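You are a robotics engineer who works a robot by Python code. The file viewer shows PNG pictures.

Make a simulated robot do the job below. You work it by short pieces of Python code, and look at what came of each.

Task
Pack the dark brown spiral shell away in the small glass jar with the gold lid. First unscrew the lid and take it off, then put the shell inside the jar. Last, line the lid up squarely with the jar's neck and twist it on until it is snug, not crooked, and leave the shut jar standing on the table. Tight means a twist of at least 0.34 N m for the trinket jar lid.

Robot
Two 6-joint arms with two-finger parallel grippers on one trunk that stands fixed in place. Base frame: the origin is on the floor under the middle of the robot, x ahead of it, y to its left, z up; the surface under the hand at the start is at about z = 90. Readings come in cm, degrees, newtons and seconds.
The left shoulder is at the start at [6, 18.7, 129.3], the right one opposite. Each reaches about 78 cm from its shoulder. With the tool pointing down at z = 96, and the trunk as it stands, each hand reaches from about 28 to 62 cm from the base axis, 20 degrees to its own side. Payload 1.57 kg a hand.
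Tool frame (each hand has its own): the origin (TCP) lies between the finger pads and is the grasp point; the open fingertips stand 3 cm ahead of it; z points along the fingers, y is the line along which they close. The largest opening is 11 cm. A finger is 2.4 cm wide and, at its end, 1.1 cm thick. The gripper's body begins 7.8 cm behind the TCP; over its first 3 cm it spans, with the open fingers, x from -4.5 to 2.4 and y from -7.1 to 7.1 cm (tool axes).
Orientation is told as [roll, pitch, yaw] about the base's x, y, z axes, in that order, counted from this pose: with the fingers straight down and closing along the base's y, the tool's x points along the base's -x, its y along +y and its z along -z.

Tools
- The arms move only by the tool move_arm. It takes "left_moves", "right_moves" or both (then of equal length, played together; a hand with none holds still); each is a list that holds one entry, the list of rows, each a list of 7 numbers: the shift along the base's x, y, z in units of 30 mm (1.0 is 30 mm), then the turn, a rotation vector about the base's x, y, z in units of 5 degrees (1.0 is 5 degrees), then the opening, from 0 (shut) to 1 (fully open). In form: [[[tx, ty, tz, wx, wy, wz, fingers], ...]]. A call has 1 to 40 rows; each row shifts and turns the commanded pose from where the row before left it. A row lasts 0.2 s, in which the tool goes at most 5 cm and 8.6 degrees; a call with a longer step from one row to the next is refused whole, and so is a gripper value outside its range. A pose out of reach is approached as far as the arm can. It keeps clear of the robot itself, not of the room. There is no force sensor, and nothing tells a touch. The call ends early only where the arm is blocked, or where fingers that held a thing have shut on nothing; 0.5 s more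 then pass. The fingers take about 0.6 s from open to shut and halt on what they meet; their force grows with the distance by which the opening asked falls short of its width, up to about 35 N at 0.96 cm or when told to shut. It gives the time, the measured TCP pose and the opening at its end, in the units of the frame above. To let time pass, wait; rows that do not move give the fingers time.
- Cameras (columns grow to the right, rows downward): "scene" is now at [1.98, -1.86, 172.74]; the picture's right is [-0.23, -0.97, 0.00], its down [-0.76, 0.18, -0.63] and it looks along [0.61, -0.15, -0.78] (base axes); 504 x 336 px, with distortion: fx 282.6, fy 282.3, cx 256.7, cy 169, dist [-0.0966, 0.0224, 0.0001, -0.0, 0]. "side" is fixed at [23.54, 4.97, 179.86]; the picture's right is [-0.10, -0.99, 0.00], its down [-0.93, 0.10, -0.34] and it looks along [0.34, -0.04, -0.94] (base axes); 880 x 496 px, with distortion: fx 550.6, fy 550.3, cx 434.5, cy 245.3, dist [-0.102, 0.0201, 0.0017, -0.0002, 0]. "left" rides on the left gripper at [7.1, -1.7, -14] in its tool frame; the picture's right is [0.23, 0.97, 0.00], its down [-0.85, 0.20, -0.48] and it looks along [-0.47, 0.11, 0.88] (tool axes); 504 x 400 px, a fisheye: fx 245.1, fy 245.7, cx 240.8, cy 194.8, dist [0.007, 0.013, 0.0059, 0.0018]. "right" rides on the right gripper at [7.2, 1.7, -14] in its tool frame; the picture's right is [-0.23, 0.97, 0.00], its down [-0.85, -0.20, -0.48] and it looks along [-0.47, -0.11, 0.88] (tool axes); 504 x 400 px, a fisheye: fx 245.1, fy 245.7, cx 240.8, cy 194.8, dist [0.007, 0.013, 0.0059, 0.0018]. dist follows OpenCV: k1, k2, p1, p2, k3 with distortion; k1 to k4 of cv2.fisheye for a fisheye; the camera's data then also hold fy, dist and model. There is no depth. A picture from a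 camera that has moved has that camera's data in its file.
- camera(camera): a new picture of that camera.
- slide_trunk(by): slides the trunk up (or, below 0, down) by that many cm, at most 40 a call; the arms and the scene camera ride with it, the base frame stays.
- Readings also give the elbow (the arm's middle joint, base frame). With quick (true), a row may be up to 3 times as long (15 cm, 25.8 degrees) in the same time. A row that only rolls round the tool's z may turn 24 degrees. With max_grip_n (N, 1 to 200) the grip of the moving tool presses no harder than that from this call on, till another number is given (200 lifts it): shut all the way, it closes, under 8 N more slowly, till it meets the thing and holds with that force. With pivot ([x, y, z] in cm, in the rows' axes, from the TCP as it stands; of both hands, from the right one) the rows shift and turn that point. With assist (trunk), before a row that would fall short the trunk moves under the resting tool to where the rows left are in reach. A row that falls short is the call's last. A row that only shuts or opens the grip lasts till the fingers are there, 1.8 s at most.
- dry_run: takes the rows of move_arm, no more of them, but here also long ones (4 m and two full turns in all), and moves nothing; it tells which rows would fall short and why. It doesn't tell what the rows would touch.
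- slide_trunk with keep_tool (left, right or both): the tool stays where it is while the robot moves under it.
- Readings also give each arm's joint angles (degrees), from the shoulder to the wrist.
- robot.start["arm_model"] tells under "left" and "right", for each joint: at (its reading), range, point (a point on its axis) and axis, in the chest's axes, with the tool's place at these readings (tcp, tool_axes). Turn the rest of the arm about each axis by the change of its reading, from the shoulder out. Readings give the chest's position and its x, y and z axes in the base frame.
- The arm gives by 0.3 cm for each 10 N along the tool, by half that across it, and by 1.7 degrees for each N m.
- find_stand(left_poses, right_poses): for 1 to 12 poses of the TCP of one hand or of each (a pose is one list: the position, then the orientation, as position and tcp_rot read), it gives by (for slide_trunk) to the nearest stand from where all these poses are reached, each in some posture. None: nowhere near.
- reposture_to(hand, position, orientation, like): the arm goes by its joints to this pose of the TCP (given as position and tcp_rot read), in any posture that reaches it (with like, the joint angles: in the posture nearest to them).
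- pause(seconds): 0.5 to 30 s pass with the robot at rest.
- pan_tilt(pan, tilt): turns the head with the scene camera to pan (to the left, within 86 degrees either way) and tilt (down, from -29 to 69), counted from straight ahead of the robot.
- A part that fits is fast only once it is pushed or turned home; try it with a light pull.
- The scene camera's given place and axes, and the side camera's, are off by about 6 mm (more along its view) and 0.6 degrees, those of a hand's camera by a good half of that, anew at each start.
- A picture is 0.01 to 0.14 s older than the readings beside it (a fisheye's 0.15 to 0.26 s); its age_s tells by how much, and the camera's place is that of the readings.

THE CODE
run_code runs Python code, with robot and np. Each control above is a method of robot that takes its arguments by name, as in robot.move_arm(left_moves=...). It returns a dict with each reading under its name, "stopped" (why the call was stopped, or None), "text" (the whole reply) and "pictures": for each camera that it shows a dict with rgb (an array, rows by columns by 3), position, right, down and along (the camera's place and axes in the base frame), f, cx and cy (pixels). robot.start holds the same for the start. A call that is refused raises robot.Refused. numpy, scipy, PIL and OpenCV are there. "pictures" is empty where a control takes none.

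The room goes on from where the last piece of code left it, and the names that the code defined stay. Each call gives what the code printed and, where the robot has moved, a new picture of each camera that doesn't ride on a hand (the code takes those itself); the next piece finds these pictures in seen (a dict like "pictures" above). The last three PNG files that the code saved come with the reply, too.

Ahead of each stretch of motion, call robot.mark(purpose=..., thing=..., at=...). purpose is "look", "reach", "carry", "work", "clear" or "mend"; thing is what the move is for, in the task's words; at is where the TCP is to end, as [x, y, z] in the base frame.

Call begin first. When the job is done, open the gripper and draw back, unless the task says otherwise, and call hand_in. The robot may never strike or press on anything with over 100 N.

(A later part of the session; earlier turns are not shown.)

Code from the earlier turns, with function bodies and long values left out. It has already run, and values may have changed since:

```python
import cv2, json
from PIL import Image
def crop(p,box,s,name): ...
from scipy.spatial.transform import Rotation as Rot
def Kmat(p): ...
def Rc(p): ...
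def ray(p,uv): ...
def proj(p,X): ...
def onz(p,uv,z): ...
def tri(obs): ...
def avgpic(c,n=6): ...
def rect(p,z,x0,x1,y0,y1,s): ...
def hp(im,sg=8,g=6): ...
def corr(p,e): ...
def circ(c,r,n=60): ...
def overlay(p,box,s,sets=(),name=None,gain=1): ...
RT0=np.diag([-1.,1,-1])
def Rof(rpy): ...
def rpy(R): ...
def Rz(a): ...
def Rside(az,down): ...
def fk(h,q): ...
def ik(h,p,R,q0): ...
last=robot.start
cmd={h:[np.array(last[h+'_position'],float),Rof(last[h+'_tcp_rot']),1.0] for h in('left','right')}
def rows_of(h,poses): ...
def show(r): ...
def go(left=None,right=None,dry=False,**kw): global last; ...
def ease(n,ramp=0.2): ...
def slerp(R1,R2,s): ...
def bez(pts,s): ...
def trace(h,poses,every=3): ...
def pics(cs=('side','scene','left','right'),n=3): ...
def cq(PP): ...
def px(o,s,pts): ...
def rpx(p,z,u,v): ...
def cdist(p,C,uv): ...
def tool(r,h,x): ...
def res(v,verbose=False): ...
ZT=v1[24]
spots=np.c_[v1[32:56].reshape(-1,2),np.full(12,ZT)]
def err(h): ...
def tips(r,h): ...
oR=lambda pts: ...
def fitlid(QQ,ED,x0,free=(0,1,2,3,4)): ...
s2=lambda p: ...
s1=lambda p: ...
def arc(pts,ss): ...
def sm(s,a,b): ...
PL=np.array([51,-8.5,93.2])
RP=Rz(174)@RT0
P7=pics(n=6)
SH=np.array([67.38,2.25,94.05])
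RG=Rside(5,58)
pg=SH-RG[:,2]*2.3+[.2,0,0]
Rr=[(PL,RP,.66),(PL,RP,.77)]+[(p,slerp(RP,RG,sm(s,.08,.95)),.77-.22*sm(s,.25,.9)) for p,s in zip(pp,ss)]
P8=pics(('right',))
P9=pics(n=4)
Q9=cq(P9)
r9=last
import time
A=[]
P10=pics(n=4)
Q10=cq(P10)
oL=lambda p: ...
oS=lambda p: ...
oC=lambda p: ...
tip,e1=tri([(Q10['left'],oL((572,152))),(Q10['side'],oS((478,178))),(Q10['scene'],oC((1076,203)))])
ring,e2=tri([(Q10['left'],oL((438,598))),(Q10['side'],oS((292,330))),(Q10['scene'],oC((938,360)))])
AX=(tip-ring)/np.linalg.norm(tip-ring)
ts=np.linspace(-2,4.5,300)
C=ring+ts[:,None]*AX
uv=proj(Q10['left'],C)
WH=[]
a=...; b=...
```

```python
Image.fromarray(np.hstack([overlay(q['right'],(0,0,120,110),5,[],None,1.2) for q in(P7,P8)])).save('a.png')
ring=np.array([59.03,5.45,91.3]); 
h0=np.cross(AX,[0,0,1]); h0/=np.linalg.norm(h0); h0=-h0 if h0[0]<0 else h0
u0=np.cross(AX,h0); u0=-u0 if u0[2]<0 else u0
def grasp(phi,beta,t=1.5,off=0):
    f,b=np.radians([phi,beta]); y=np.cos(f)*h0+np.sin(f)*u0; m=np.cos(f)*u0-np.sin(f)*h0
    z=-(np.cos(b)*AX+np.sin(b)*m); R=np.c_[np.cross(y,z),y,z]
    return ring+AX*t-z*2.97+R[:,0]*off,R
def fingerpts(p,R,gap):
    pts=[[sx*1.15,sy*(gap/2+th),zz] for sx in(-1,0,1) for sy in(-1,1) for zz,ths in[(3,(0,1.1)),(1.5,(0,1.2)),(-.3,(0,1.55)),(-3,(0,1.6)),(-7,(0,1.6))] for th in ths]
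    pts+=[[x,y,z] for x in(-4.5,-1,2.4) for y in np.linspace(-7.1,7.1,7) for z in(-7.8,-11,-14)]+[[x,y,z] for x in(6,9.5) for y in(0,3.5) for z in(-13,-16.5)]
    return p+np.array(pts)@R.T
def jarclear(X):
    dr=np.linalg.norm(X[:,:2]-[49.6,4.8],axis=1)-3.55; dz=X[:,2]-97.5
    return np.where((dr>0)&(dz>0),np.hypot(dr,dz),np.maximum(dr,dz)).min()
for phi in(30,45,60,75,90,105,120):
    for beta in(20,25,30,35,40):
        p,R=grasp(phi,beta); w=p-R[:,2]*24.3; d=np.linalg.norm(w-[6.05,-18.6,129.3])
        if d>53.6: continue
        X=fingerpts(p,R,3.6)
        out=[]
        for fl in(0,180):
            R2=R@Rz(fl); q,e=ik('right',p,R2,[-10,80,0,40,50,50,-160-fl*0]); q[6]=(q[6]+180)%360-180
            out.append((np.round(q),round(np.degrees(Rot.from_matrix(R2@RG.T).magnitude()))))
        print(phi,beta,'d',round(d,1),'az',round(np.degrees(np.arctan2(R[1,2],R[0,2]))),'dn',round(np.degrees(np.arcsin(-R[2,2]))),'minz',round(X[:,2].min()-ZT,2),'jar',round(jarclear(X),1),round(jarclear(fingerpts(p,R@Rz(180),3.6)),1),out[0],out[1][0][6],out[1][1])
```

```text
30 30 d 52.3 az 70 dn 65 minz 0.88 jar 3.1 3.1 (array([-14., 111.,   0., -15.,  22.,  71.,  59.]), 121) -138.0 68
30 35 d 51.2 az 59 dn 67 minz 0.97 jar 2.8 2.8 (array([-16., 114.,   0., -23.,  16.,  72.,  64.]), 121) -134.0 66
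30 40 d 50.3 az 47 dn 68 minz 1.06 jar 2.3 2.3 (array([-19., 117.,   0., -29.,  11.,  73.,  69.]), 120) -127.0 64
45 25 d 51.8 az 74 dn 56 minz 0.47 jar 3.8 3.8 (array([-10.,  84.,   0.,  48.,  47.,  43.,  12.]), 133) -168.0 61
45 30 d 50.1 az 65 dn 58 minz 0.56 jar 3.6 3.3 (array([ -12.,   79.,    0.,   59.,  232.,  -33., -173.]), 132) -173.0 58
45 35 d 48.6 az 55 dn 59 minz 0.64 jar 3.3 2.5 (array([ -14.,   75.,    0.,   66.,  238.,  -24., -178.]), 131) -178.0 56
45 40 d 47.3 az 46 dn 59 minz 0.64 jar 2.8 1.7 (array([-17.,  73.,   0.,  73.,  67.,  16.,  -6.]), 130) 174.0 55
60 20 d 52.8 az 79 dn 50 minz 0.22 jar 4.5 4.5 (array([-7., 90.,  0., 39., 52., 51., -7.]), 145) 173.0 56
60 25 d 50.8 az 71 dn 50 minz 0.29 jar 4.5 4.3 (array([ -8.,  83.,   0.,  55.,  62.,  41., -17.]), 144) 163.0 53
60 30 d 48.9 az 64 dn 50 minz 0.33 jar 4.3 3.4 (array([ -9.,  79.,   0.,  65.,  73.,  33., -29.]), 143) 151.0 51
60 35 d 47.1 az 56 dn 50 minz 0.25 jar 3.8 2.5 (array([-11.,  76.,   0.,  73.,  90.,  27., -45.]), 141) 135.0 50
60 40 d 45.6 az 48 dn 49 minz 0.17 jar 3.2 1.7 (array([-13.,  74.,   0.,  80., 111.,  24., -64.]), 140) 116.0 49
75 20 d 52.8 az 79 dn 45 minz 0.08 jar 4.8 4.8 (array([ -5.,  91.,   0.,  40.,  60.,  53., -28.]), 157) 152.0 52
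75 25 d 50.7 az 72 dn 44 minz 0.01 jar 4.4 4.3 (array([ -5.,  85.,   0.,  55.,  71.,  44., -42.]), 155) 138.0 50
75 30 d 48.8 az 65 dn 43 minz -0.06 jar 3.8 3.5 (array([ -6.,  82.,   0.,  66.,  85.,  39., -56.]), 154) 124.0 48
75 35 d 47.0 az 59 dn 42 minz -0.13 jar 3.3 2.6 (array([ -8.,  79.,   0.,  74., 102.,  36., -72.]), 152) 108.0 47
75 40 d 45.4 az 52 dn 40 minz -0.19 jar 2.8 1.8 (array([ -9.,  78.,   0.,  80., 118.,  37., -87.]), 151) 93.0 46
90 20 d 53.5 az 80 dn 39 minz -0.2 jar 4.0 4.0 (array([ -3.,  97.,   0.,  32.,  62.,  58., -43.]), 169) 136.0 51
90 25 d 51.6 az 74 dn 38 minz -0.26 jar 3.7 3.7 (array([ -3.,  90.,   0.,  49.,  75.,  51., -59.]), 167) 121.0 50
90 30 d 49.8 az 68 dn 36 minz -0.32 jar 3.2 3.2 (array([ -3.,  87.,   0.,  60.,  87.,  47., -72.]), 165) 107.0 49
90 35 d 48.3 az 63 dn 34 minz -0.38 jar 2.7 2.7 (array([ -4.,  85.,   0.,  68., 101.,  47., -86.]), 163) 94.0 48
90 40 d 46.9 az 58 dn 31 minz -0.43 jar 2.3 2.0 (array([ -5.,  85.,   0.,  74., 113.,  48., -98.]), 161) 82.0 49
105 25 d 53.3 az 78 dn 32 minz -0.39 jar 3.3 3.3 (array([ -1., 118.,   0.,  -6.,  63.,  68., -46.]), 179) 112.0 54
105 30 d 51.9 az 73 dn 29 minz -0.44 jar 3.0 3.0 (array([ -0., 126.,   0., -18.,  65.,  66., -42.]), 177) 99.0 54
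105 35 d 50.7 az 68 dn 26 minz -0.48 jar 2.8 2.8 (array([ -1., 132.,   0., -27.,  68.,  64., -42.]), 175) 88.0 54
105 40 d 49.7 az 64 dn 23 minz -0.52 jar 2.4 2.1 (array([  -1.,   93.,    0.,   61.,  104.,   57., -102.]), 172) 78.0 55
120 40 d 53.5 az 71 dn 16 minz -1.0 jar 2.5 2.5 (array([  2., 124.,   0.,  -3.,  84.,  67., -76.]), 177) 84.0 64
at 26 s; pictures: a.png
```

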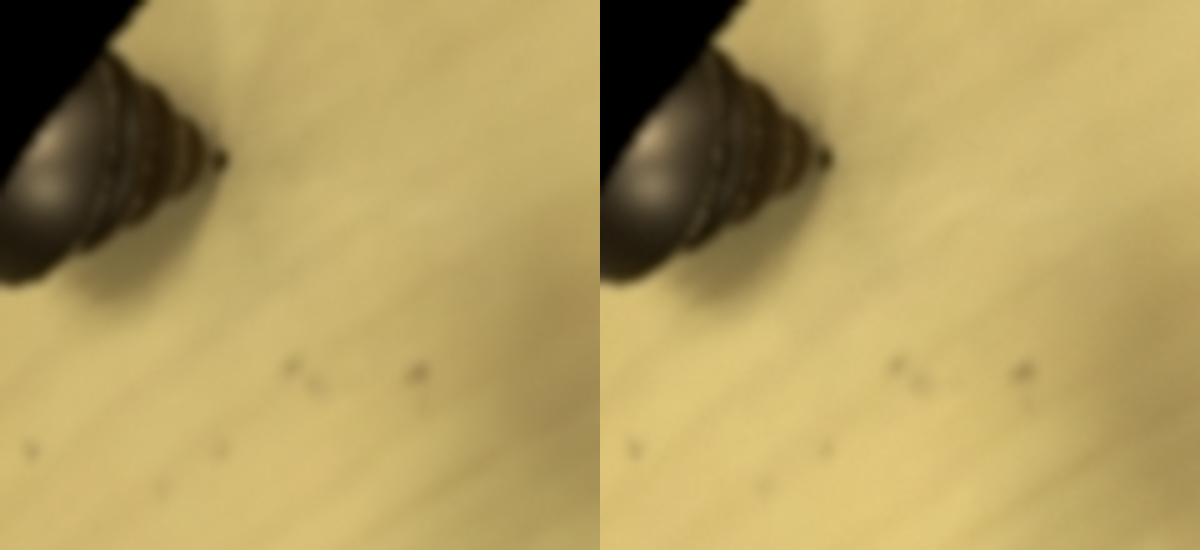

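```python
pg,RG2=grasp(38,28); RG2=RG2@Rz(180)
pre=pg-RG2[:,2]*3.6+[.2,-.05,-.1]; p0=cmd['right'][0].copy(); R0_=cmd['right'][1].copy()
def shellclear(X):
    d=X-ring; t=d@AX; r=np.linalg.norm(d-t[:,None]*AX,axis=1); tt=np.linspace(-1.45,4.05,60); rr=np.interp(tt,[-1.45,0,1,2,3,4.05],[.2,1.8,1.45,1.07,.64,.15])
    return np.min(np.hypot(t[:,None]-tt,np.maximum(0,r[:,None]-rr)))
ss=ease(12,.3); pp=arc([p0,(p0+pre)/2+[0,0,1.0],pre-RG2[:,2]*1.5,pre],ss)
Rr=[(p,slerp(R0_,RG2,s),.55-.19*s) for p,s in zip(pp,ss)]
for p,R,g in Rr+[(pg,RG2,.33)]:
    X=fingerpts(p,R,g*11); print(np.round(p,1),round(shellclear(X),2),round(jarclear(X),2),round(X[:,2].min()-ZT,2))
trace('right',Rr+[(pg,RG2,.33)],2); d=go(right=Rr+[(pg+[.2,0,0],RG2,.33)],dry=True)
```

```text
[64.4  2.  99. ] 5.31 6.62 5.68
[64.1  1.9 99. ] 5.12 6.89 5.57
[63.5  1.8 99.1] 4.83 7.28 5.41
[62.8  1.7 99.2] 4.29 7.67 5.22
[62.   1.6 99.2] 3.4 7.94 5.06
[61.2  1.4 99.2] 2.74 7.62 4.94
[60.4  1.3 99.1] 2.42 6.73 4.86
[59.6  1.1 99. ] 2.51 5.87 4.77
[58.9  1.  98.7] 2.55 4.82 4.45
[58.5  1.1 98.3] 2.48 4.13 4.02
[58.4  1.2 98. ] 2.25 3.83 3.71
[58.5  1.3 97.9] 2.16 3.77 3.61
[58.9  3.  94.9] 0.51 3.46 0.65
0 [64.4  2.  99. ] [ -23.   75.    0.   56.  -26.   21. -139.] 0.0
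2 [63.5  1.8 99.1] [ -22.   74.    0.   56.  -13.   23. -145.] 0.0
4 [62.   1.6 99.2] [ -19.   72.    0.   57.    6.   27. -153.] 0.0
6 [60.4  1.3 99.1] [ -15.   72.    0.   58.   22.   32. -157.] 0.0
8 [58.9  1.  98.7] [ -12.   72.    0.   60.   35.   36. -159.] 0.0
10 [58.4  1.2 98. ] [ -10.   74.    0.   59.   42.   39. -159.] 0.0
12 [58.9  3.  94.9] [ -12.   82.    0.   49.   41.   40. -155.] 0.0
right_moves 13 max step 3.5374724479482857 7.509347740863013
every row is in reach
at 26 s; pictures: scene, side
```

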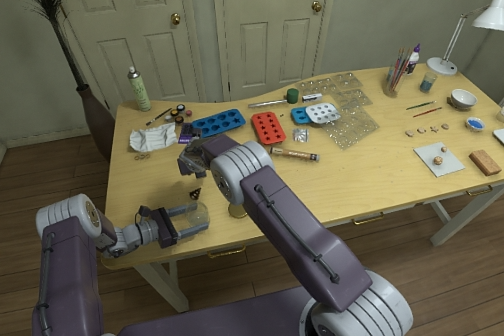

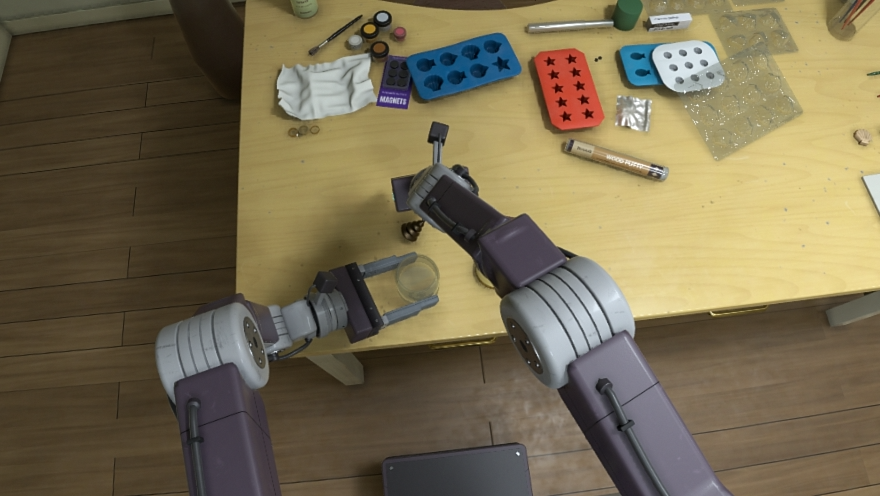

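```python
robot.mark(purpose="mend",thing="dark brown spiral shell, which toppled and rolled",at=[float(x) for x in pre])
go(right=Rr)
P11=pics(n=4); Q11=cq(P11); r11=last
def shellsets(ring,AX):
    a=np.cross(AX,[0.3,0.1,1]); a/=np.linalg.norm(a); b=np.cross(AX,a); t=np.linspace(0,2*np.pi,40)[:,None]
    return [np.vstack([ring+AX*tt+r*(np.cos(t)*a+np.sin(t)*b) for tt,r in WH]),np.array([ring+AX*4.05,ring-AX*1.45])]
overlay(Q11['right'],(170,90,320,230),7,shellsets(ring,AX)+[tips(r11,'right'),spots],'a.png',1.6)
overlay(Q11['left'],(60,30,220,190),6,shellsets(ring,AX)+[tips(r11,'right'),spots],'b.png',1.3);
```

```text
left [49.16  6.2  93.38] [0.5, 69.9, 110.0] gap 7.09 err [-0.08 -0.08  0.13] [ 0.04  0.2  -0.47] q [14.2, 89.7, 0.0, 79.9, 91.6, 69.2, 11.1]
right [58.32  1.35 97.93] [-27.5, -11.2, 140.0] gap 3.9 err [-0.14  0.07  0.  ] [-0.04 -0.   -0.03] q [-10.3, 73.4, 0.0, 60.4, 43.1, 38.7, -159.5]
t 28.8 stopped None chest [0.27, 0.19, 129.25]
at 29 s; pictures: scene, side, a.png, b.png
```

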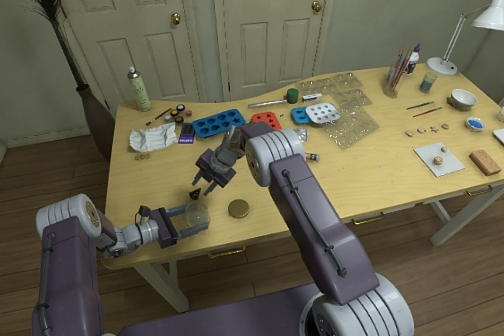

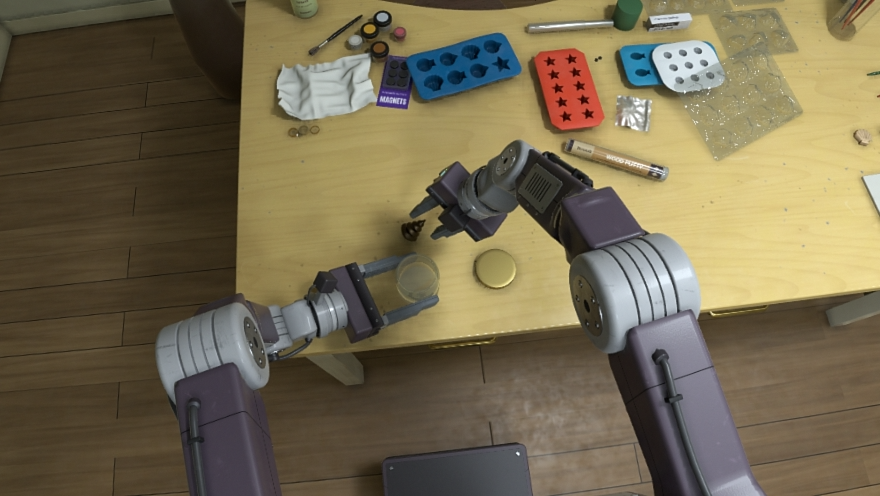

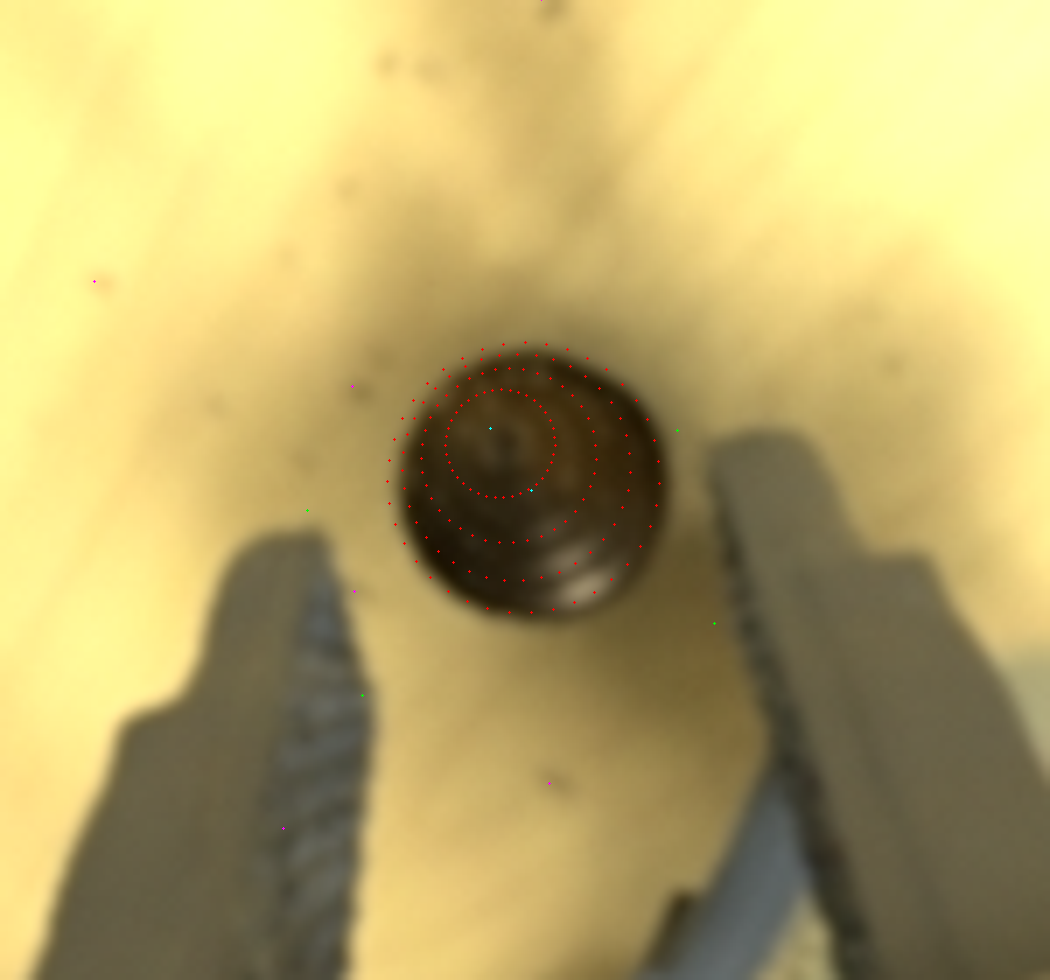

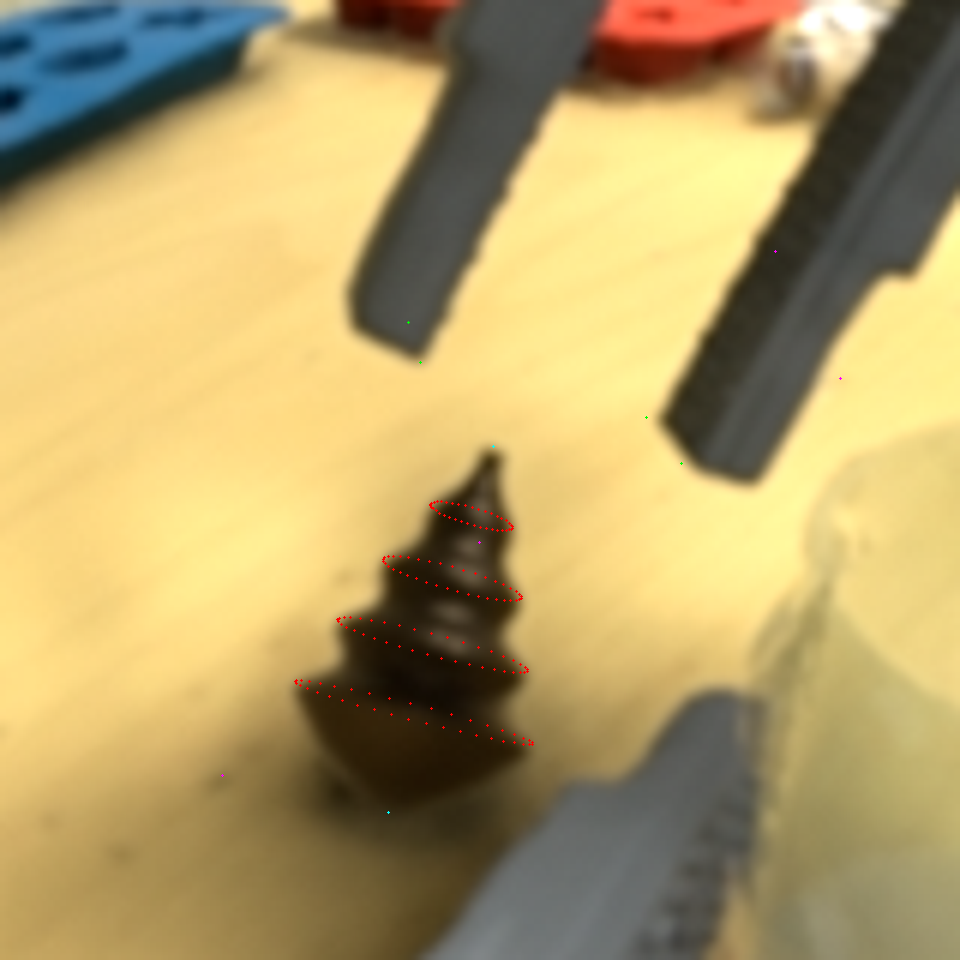

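```python
p0=cmd['right'][0].copy(); tg=pg-err('right')-RG2[:,1]*.08+RG2[:,2]*.1
robot.mark(purpose="reach",thing="dark brown spiral shell",at=[float(x) for x in pg])
go(right=[(p0+(tg-p0)*s,RG2,.36-.04*s) for s in ease(6,.35)]+[(tg,RG2,.32),(tg,RG2,0)],max_grip_n=7)
P12=pics(('left','right'),n=3); Q12=cq(P12); r12=last
overlay(Q12['right'],(170,90,320,230),7,shellsets(ring,AX)+[tips(r12,'right'),spots],'a.png',1.6)
overlay(Q12['left'],(60,50,220,210),6,shellsets(ring,AX)+[tips(r12,'right'),spots],'b.png',1.5);
```

```text
left [49.16  6.2  93.38] [0.6, 69.9, 110.1] gap 7.09 err [-0.08 -0.08  0.13] [ 0.02  0.23 -0.46] q [14.2, 89.7, 0.0, 79.9, 91.6, 69.2, 11.1]
right [59.01  3.04 94.96] [-27.4, -11.5, 140.0] gap 2.5 err [-0.05  0.    0.11] [ 0.08  0.29 -0.01] q [-12.0, 81.6, 0.0, 49.6, 41.0, 40.2, -155.3]
t 31.4 stopped None chest [0.27, 0.19, 129.25]
at 31 s; pictures: scene, side, a.png, b.png
```

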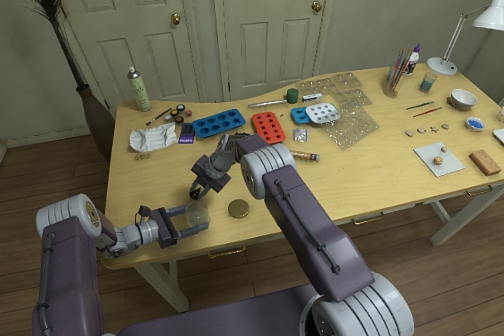

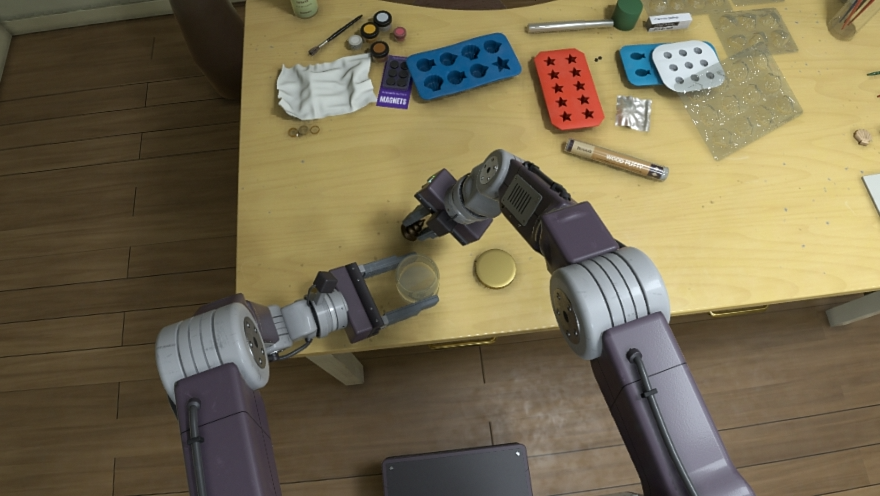

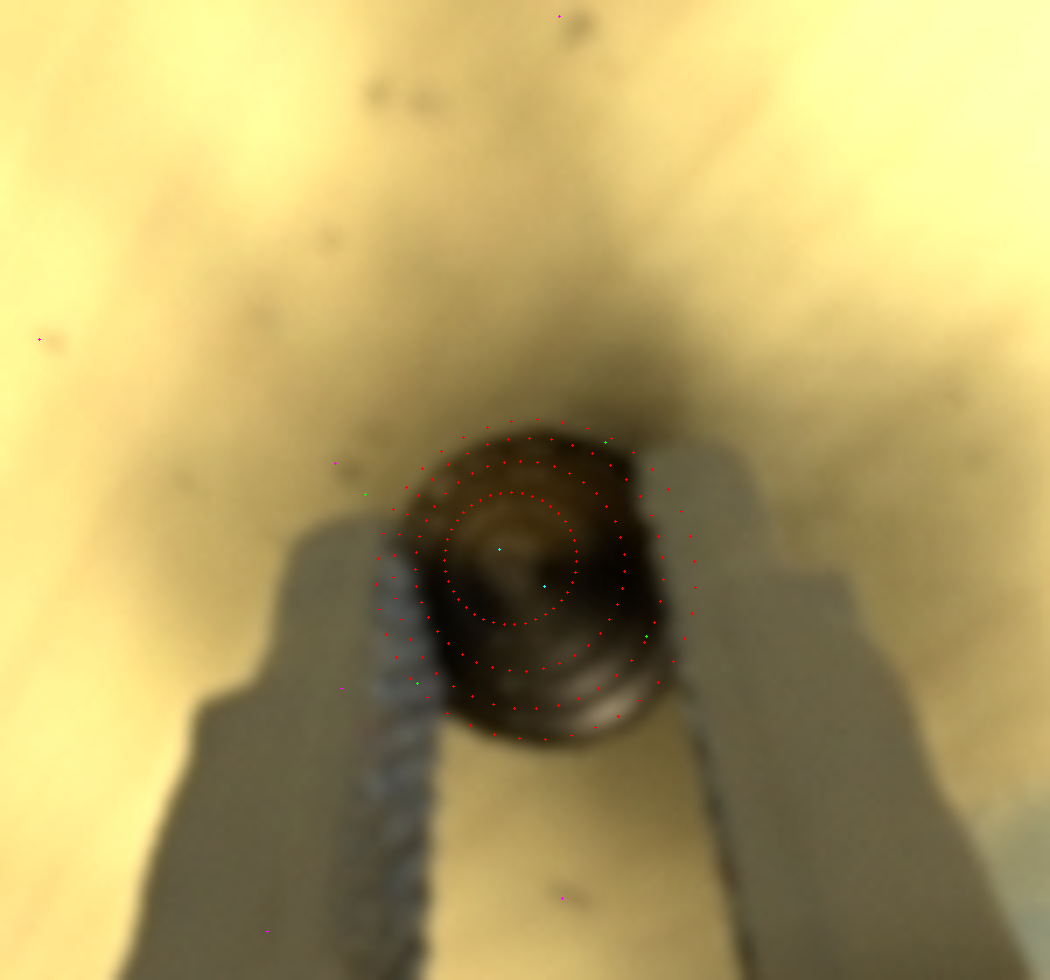

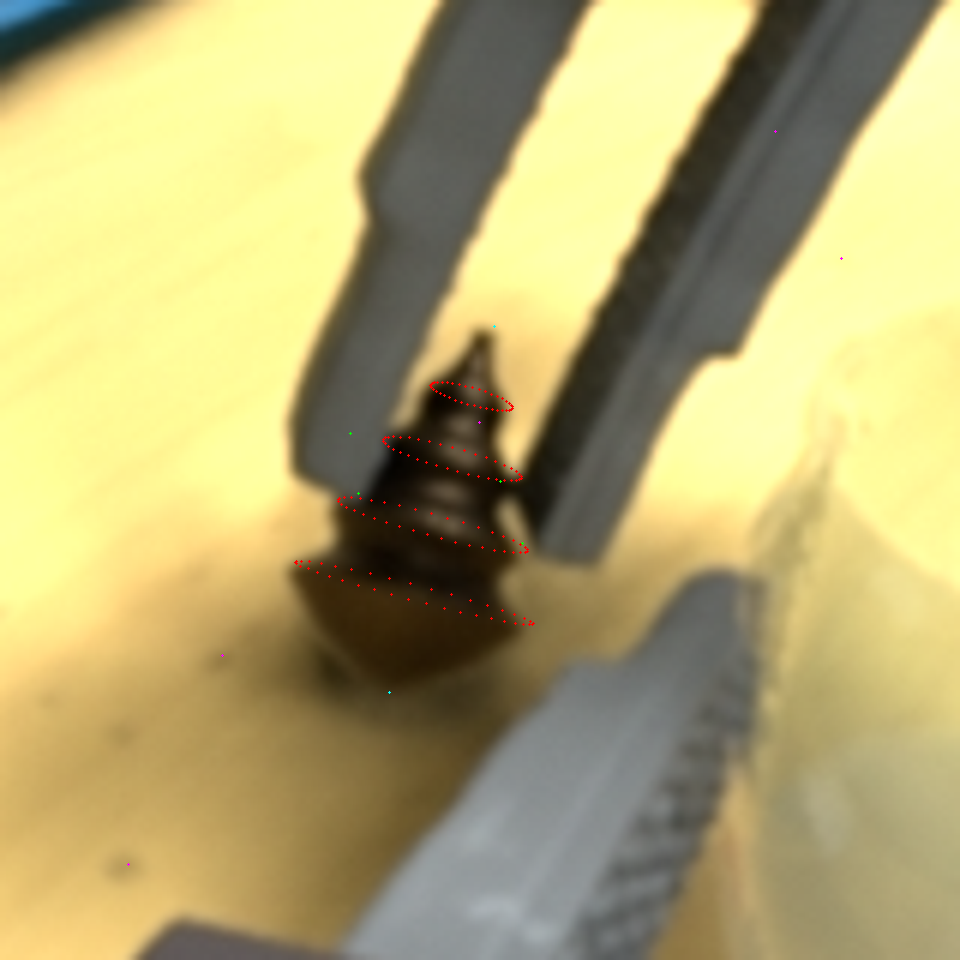

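```python
p0=cmd['right'][0].copy()
robot.mark(purpose="carry",thing="dark brown spiral shell",at=[49.6,4.8,97.6])
go(right=[(p0+np.array([0,0,1.6])*s,RG2,0) for s in ease(4,.3)])
P13=pics(('left','right'),n=3); Q13=cq(P13); r13=last
Image.fromarray(np.hstack([overlay(q['right'],(195,125,305,225),6,[],None,1.6) for q in(P12,P13)])).save('a.png')
Image.fromarray(np.hstack([overlay(q['left'],(80,60,200,190),5.5,[],None,1.4) for q in(P12,P13)])).save('b.png')
```

```text
left [49.16  6.2  93.38] [0.6, 69.9, 110.1] gap 7.09 err [-0.08 -0.08  0.13] [ 0.02  0.23 -0.46] q [14.2, 89.7, 0.0, 79.9, 91.6, 69.2, 11.1]
right [58.75  3.18 96.5 ] [-27.4, -11.5, 140.0] gap 2.5 err [-0.31  0.14  0.05] [ 0.08  0.29 -0.01] q [-12.1, 78.3, 0.0, 52.7, 41.0, 40.2, -155.2]
t 32.7 stopped None chest [0.27, 0.19, 129.25]
at 33 s; pictures: scene, side, a.png, b.png
```

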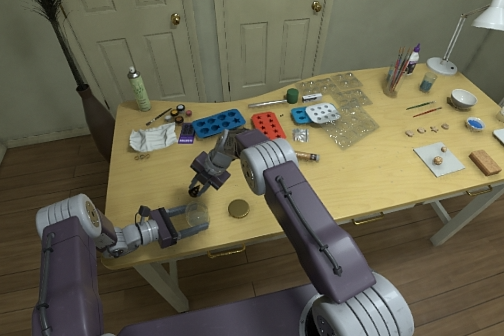

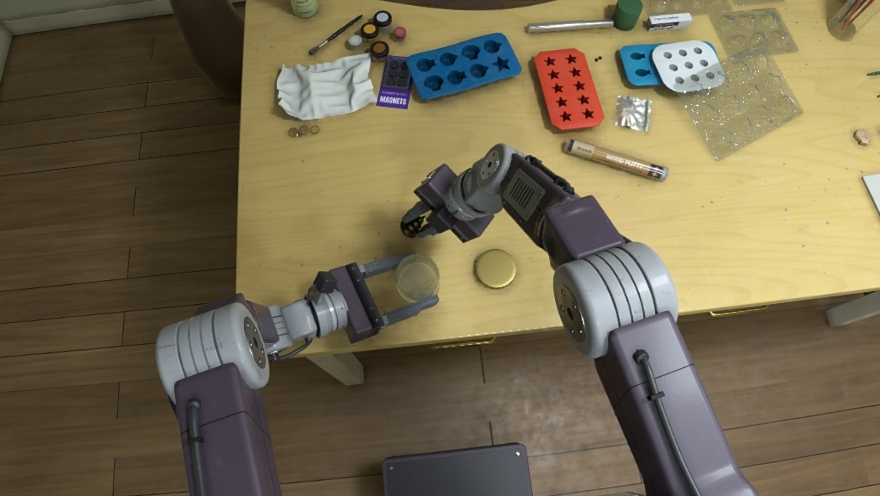

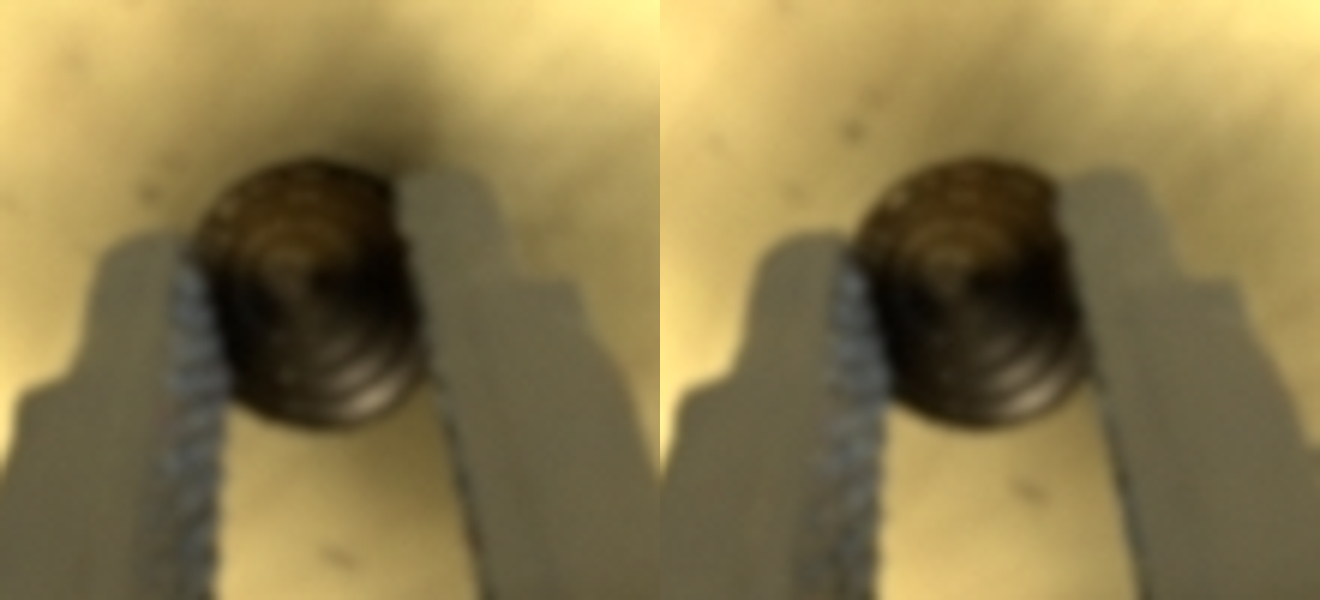

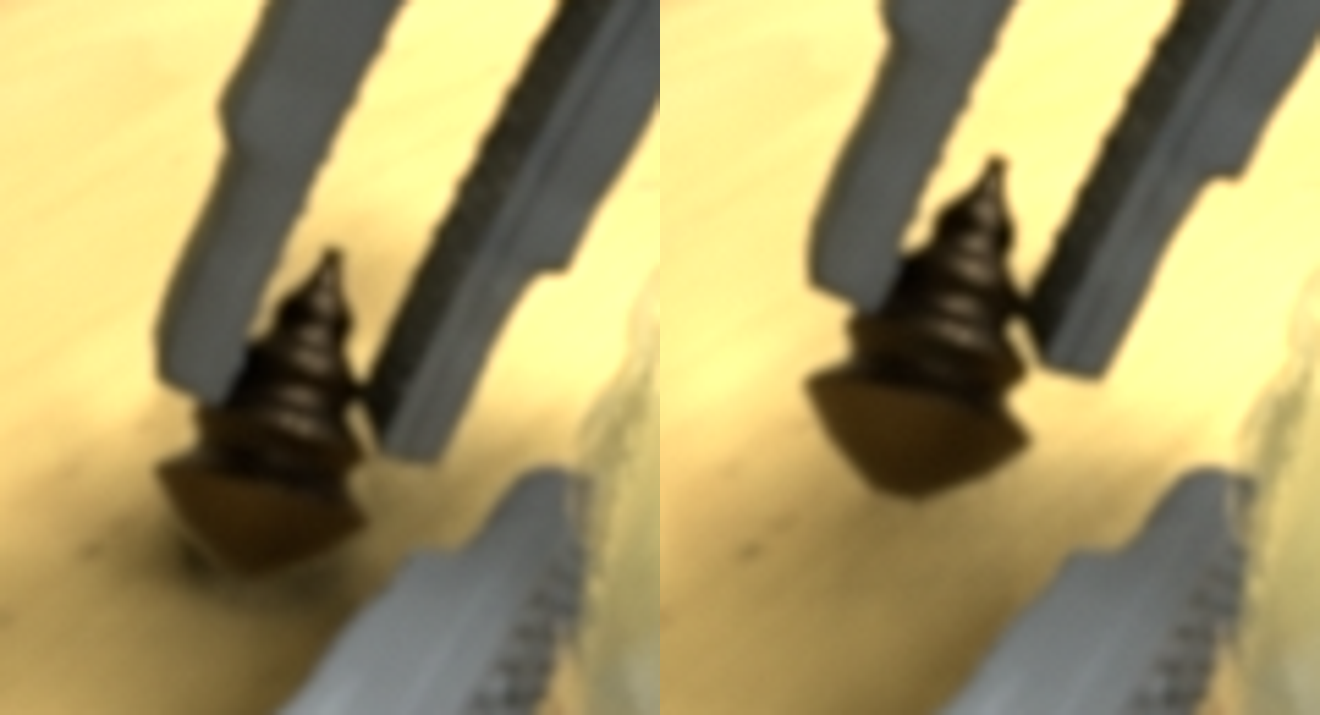

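```python
Rm=Rof(r12['right_tcp_rot']); pm=np.array(r12['right_position'])
ringT=(ring-[0,0,.08]-pm)@Rm; AXT=AX@Rm; print(ringT,AXT)
ST=np.vstack(shellsets(ringT,AXT))
RI=Rz(143)@RT0; p0=cmd['right'][0].copy(); over=np.array([49.76,4.82,104.0])
ss=ease(14,.3); pp=arc([p0,p0+[-.5,0,7],[53,4.3,107.5],over+[0,0,3.5],over],ss)
Rr=[(p,slerp(RG2,RI,sm(s,0,.9)),0) for p,s in zip(pp,ss)]
cl=[jarclear(p+ST@R.T) for p,R,g in Rr]; print(np.round(cl,2)); trace('right',Rr,2)
assert min(cl)>.7
go(right=Rr)
P14=pics(n=4); Q14=cq(P14); r14=last
JC=np.array([49.6,4.8,97.45])
overlay(Q14['right'],(170,90,320,230),7,[circ(JC,3.12),tips(r14,'right'),spots],'a.png',1.3)
overlay(Q14['left'],(160,0,350,200),5.5,[circ(JC,3.12),tips(r14,'right'),tool(r14,'right',ST)],'b.png',1.2);
```

```text
[-0.76  0.18  4.38] [ 0.47  0.   -0.88]
[4.17 4.1  3.9  3.45 2.68 2.09 2.09 2.03 2.78 3.12 2.55 1.64 1.04 0.84]
0 [59.   3.  96.6] [ -12.   79.    0.   51.   40.   41. -154.] 0.0
2 [58.8  3.1 98.2] [ -13.   76.    0.   53.   38.   41. -152.] 0.0
4 [ 57.7   3.3 101.2] [ -15.   71.    0.   54.   26.   45. -141.] 0.0
6 [ 55.8   3.7 103.9] [ -20.   68.    0.   52.   12.   54. -127.] 0.0
8 [ 53.1   4.2 105.9] [ -25.   65.    0.   51.    3.   61. -119.] 0.0
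10 [ 50.3   4.7 105.7] [ -28.   62.    0.   59.    0.   59. -115.] 0.0
12 [ 49.8   4.8 104.2] [ -28.   62.    0.   61.   -0.   56. -115.] 0.0
13 [ 49.8   4.8 104. ] [ -28.   63.    0.   61.   -0.   56. -115.] 0.0
left [49.15  6.21 93.38] [0.6, 69.8, 110.3] gap 7.09 err [-0.09 -0.07  0.13] [ 0.12  0.26 -0.26] q [14.2, 89.7, 0.0, 79.9, 91.6, 69.2, 11.2]
right [ 49.52   4.81 104.01] [0.0, 0.0, 142.8] gap 2.5 err [-0.24 -0.01  0.01] [ 0.  -0.  -0.2] q [-28.5, 61.1, 0.0, 63.7, 0.0, 54.9, -114.3]
t 35.8 stopped None chest [0.24, 0.22, 129.25]
at 36 s; pictures: scene, side, a.png, b.png
```

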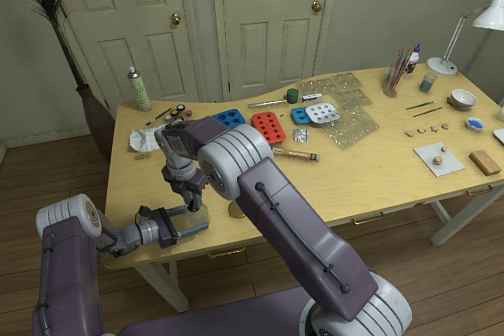

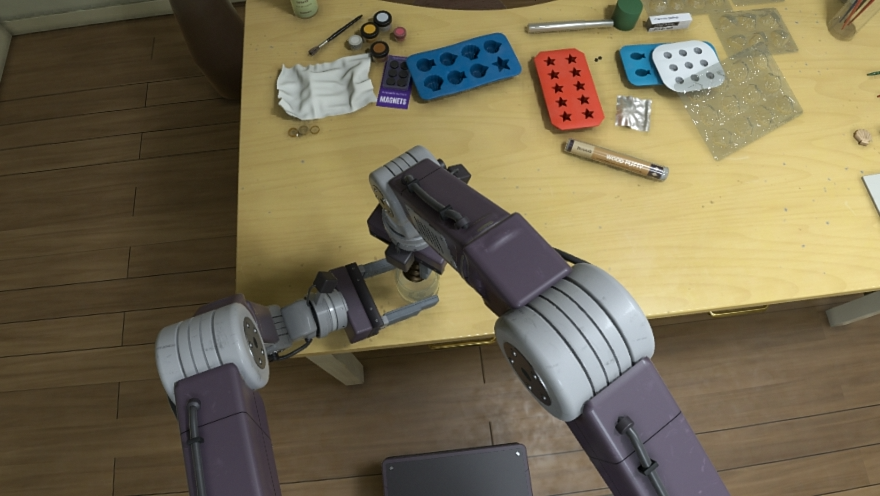

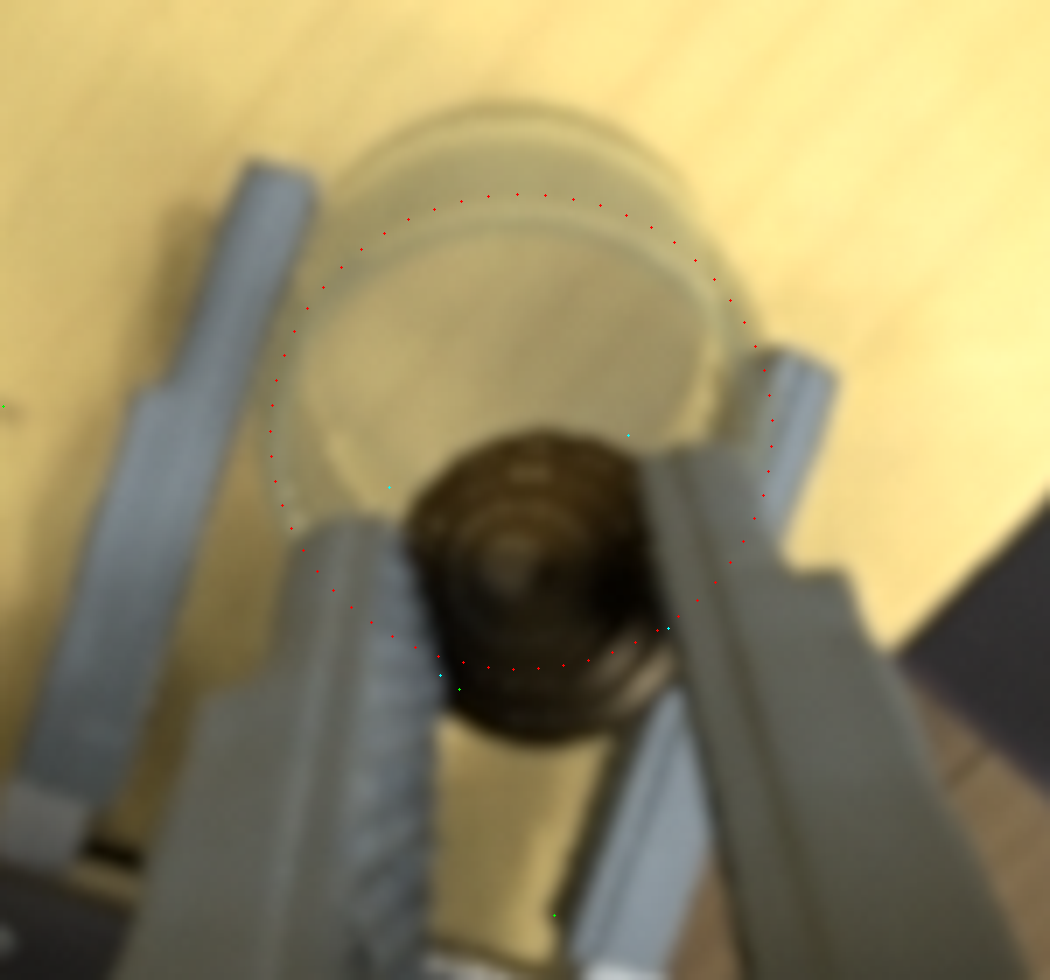

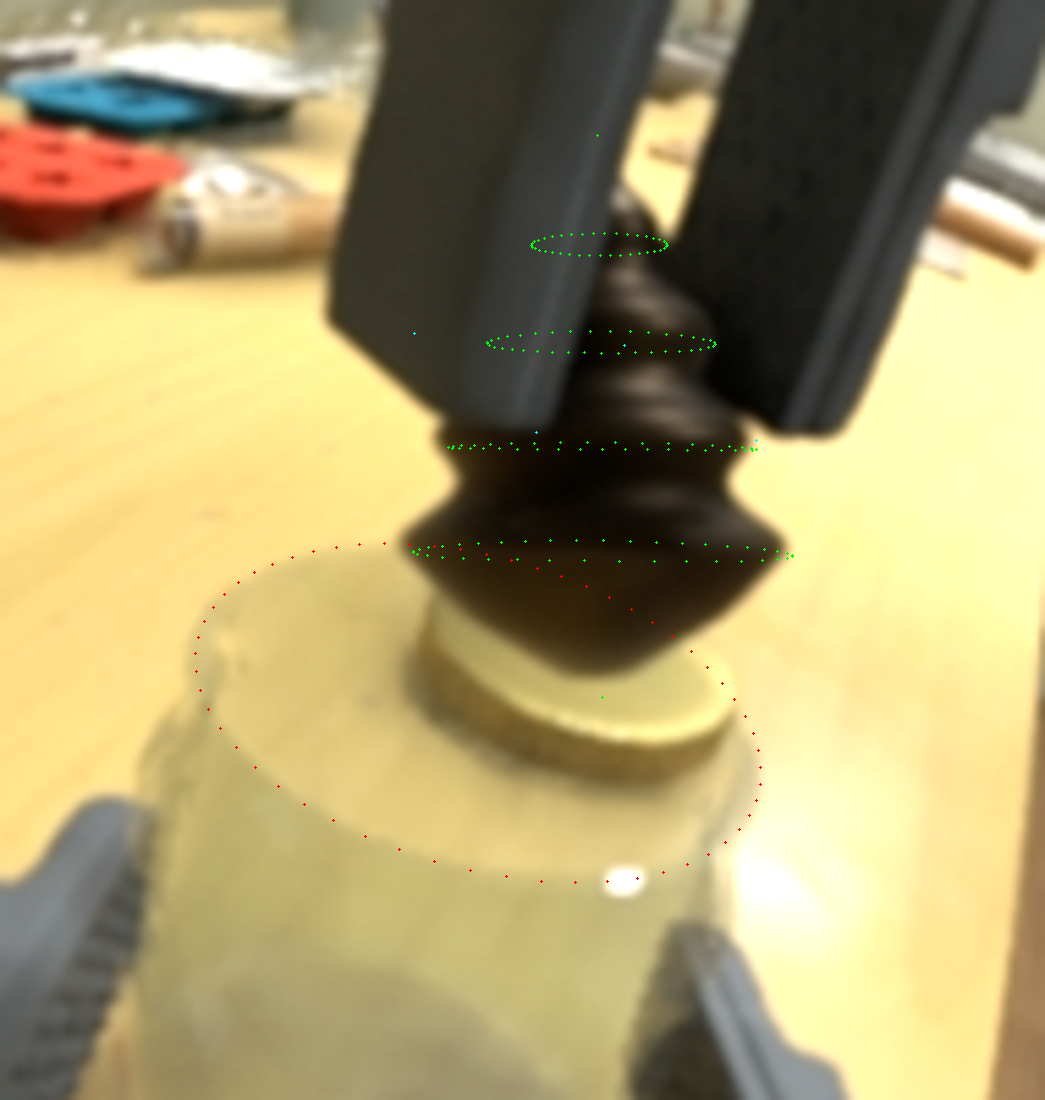

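```python
def ontool(p,r,h,uv,ax,val):
    R=Rof(r[h+'_tcp_rot']); o=(p['position']-np.array(r[h+'_position']))@R; d=ray(p,uv)@R; return o+d*(val-o[ax])/d[ax]
for uv in[(700,470),(755,483),(830,345),(880,275),(913,275)]: print('L11',ontool(Q11['left'],r11,'right',px((60,30),6,uv),0,-1.1))
for uv in[(540,550),(597,565),(670,405),(707,357),(740,355),(850,150),(945,0)]: print('L12',ontool(Q12['left'],r12,'right',px((60,50),6,uv),0,-1.1))
for uv in[(780,435),(835,435),(910,260),(975,120),(1020,110)]: print('L14',ontool(Q14['left'],r14,'right',px((160,0),5.5,uv),0,-1.1))
for uv in[(318,185),(250,163),(178,380),(138,395),(245,410),(25,770),(120,790)]: print('R14',ontool(Q14['right'],r14,'left',px((170,90),7,uv),0,1.1))
im=hp(rect(Q14['right'],97.45,45,54.2,0.2,9.4,100),30,6); im=cv2.cvtColor(im,cv2.COLOR_GRAY2RGB)
for rr in(2.85,3.12):
    for X in circ(JC,rr,40): cv2.circle(im,(int((9.4-X[1])*100),int((54.2-X[0])*100)),2,(255,0,0),-1)
Image.fromarray(im).save('a.png')
overlay(Q14['left'],(170,90,320,250),6,[circ([49.6,4.8,ZT],3.5),circ([49.6,4.8,ZT+.5],3.25)],'b.png',1.3);
```

```text
L11 [-1.1   2.25  2.96]
L11 [-1.1   3.09  2.83]
L11 [-1.1   3.06  0.63]
L11 [-1.1   3.18 -0.54]
L11 [-1.1   3.62 -0.76]
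L12 [-1.1   1.55  3.  ]
L12 [-1.1   2.46  2.96]
L12 [-1.1   2.38  0.37]
L12 [-1.1   2.55 -0.46]
L12 [-1.1   2.98 -0.66]
L12 [-1.1   2.92 -3.88]
L12 [-1.1   2.99 -6.3 ]
L14 [-1.1   1.55  2.9 ]
L14 [-1.1   2.29  2.85]
L14 [-1.1   2.34  0.93]
L14 [-1.1   2.45 -0.55]
L14 [-1.1   2.99 -0.79]
R14 [ 1.1  -3.47  2.67]
R14 [ 1.1  -4.49  2.67]
R14 [ 1.1  -4.44 -0.57]
R14 [ 1.1  -4.91 -0.95]
R14 [ 1.1  -3.4  -0.68]
R14 [ 1.1  -4.86 -6.55]
R14 [ 1.1  -3.45 -6.4 ]
at 36 s; pictures: a.png, b.png
```

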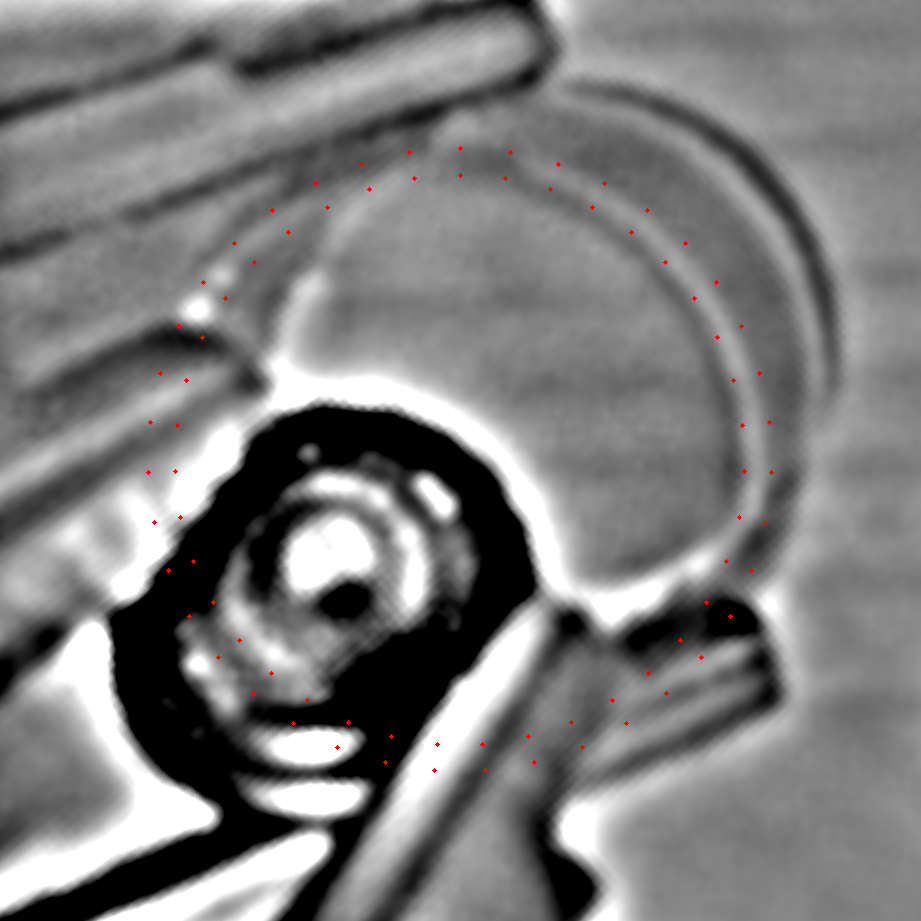

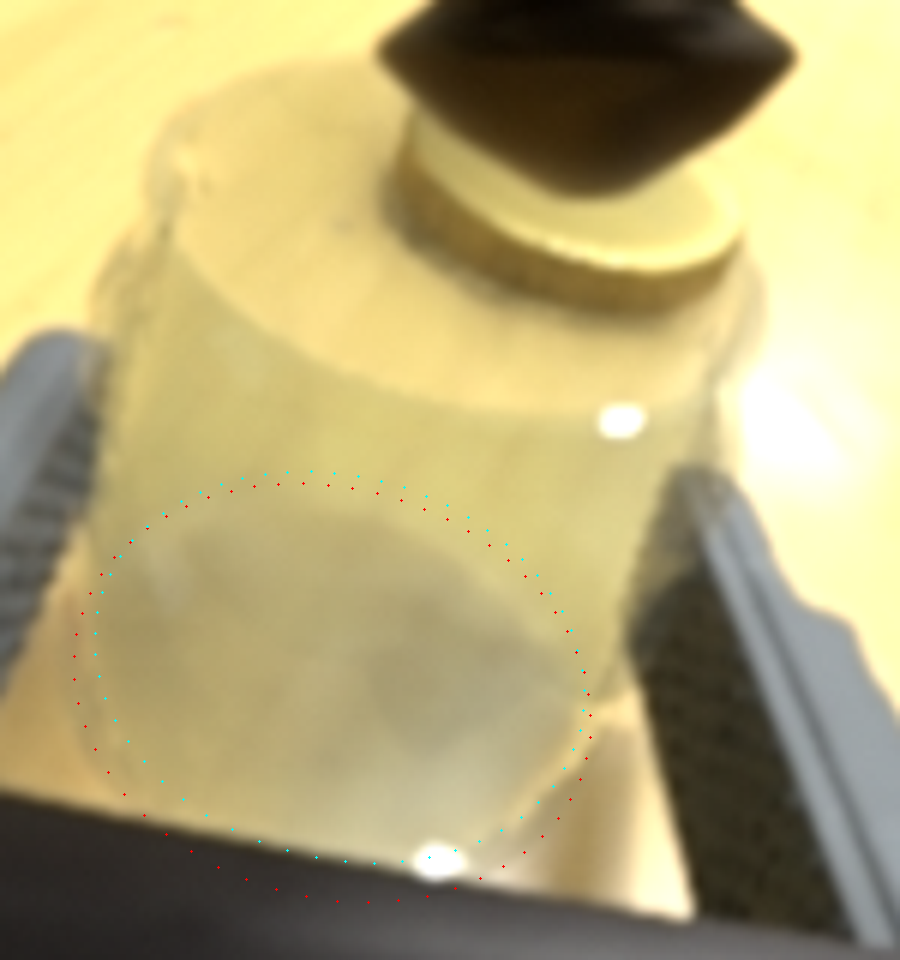

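```python
p0=cmd['right'][0].copy(); tin=np.array([49.76,4.85,97.0])
robot.mark(purpose="carry",thing="dark brown spiral shell",at=[49.6,4.8,97.0])
go(right=[(p0+(tin-p0)*s,RI,0) for s in ease(11,.3)])
P15=pics(('left','right'),n=3); Q15=cq(P15); r15=last
overlay(Q15['right'],(170,90,320,230),7,[circ(JC,3.12),circ(JC,2.85)],'a.png',1.3)
overlay(Q15['left'],(160,60,340,250),5.5,[circ(JC,3.12),circ(JC,2.85)],'b.png',1.3);
```

```text
left [49.16  6.22 93.38] [0.6, 69.8, 110.2] gap 7.09 err [-0.08 -0.06  0.13] [ 0.12  0.26 -0.36] q [14.2, 89.7, 0.0, 79.9, 91.6, 69.2, 11.2]
right [49.59  4.93 96.94] [-0.1, 0.0, 142.8] gap 2.5 err [-0.17  0.08 -0.06] [ 0.08 -0.06 -0.2 ] q [-28.5, 71.1, 0.0, 59.9, 0.1, 48.8, -114.4]
t 38.3 stopped None chest [0.25, 0.23, 129.25]
at 38 s; pictures: scene, side, a.png, b.png
```

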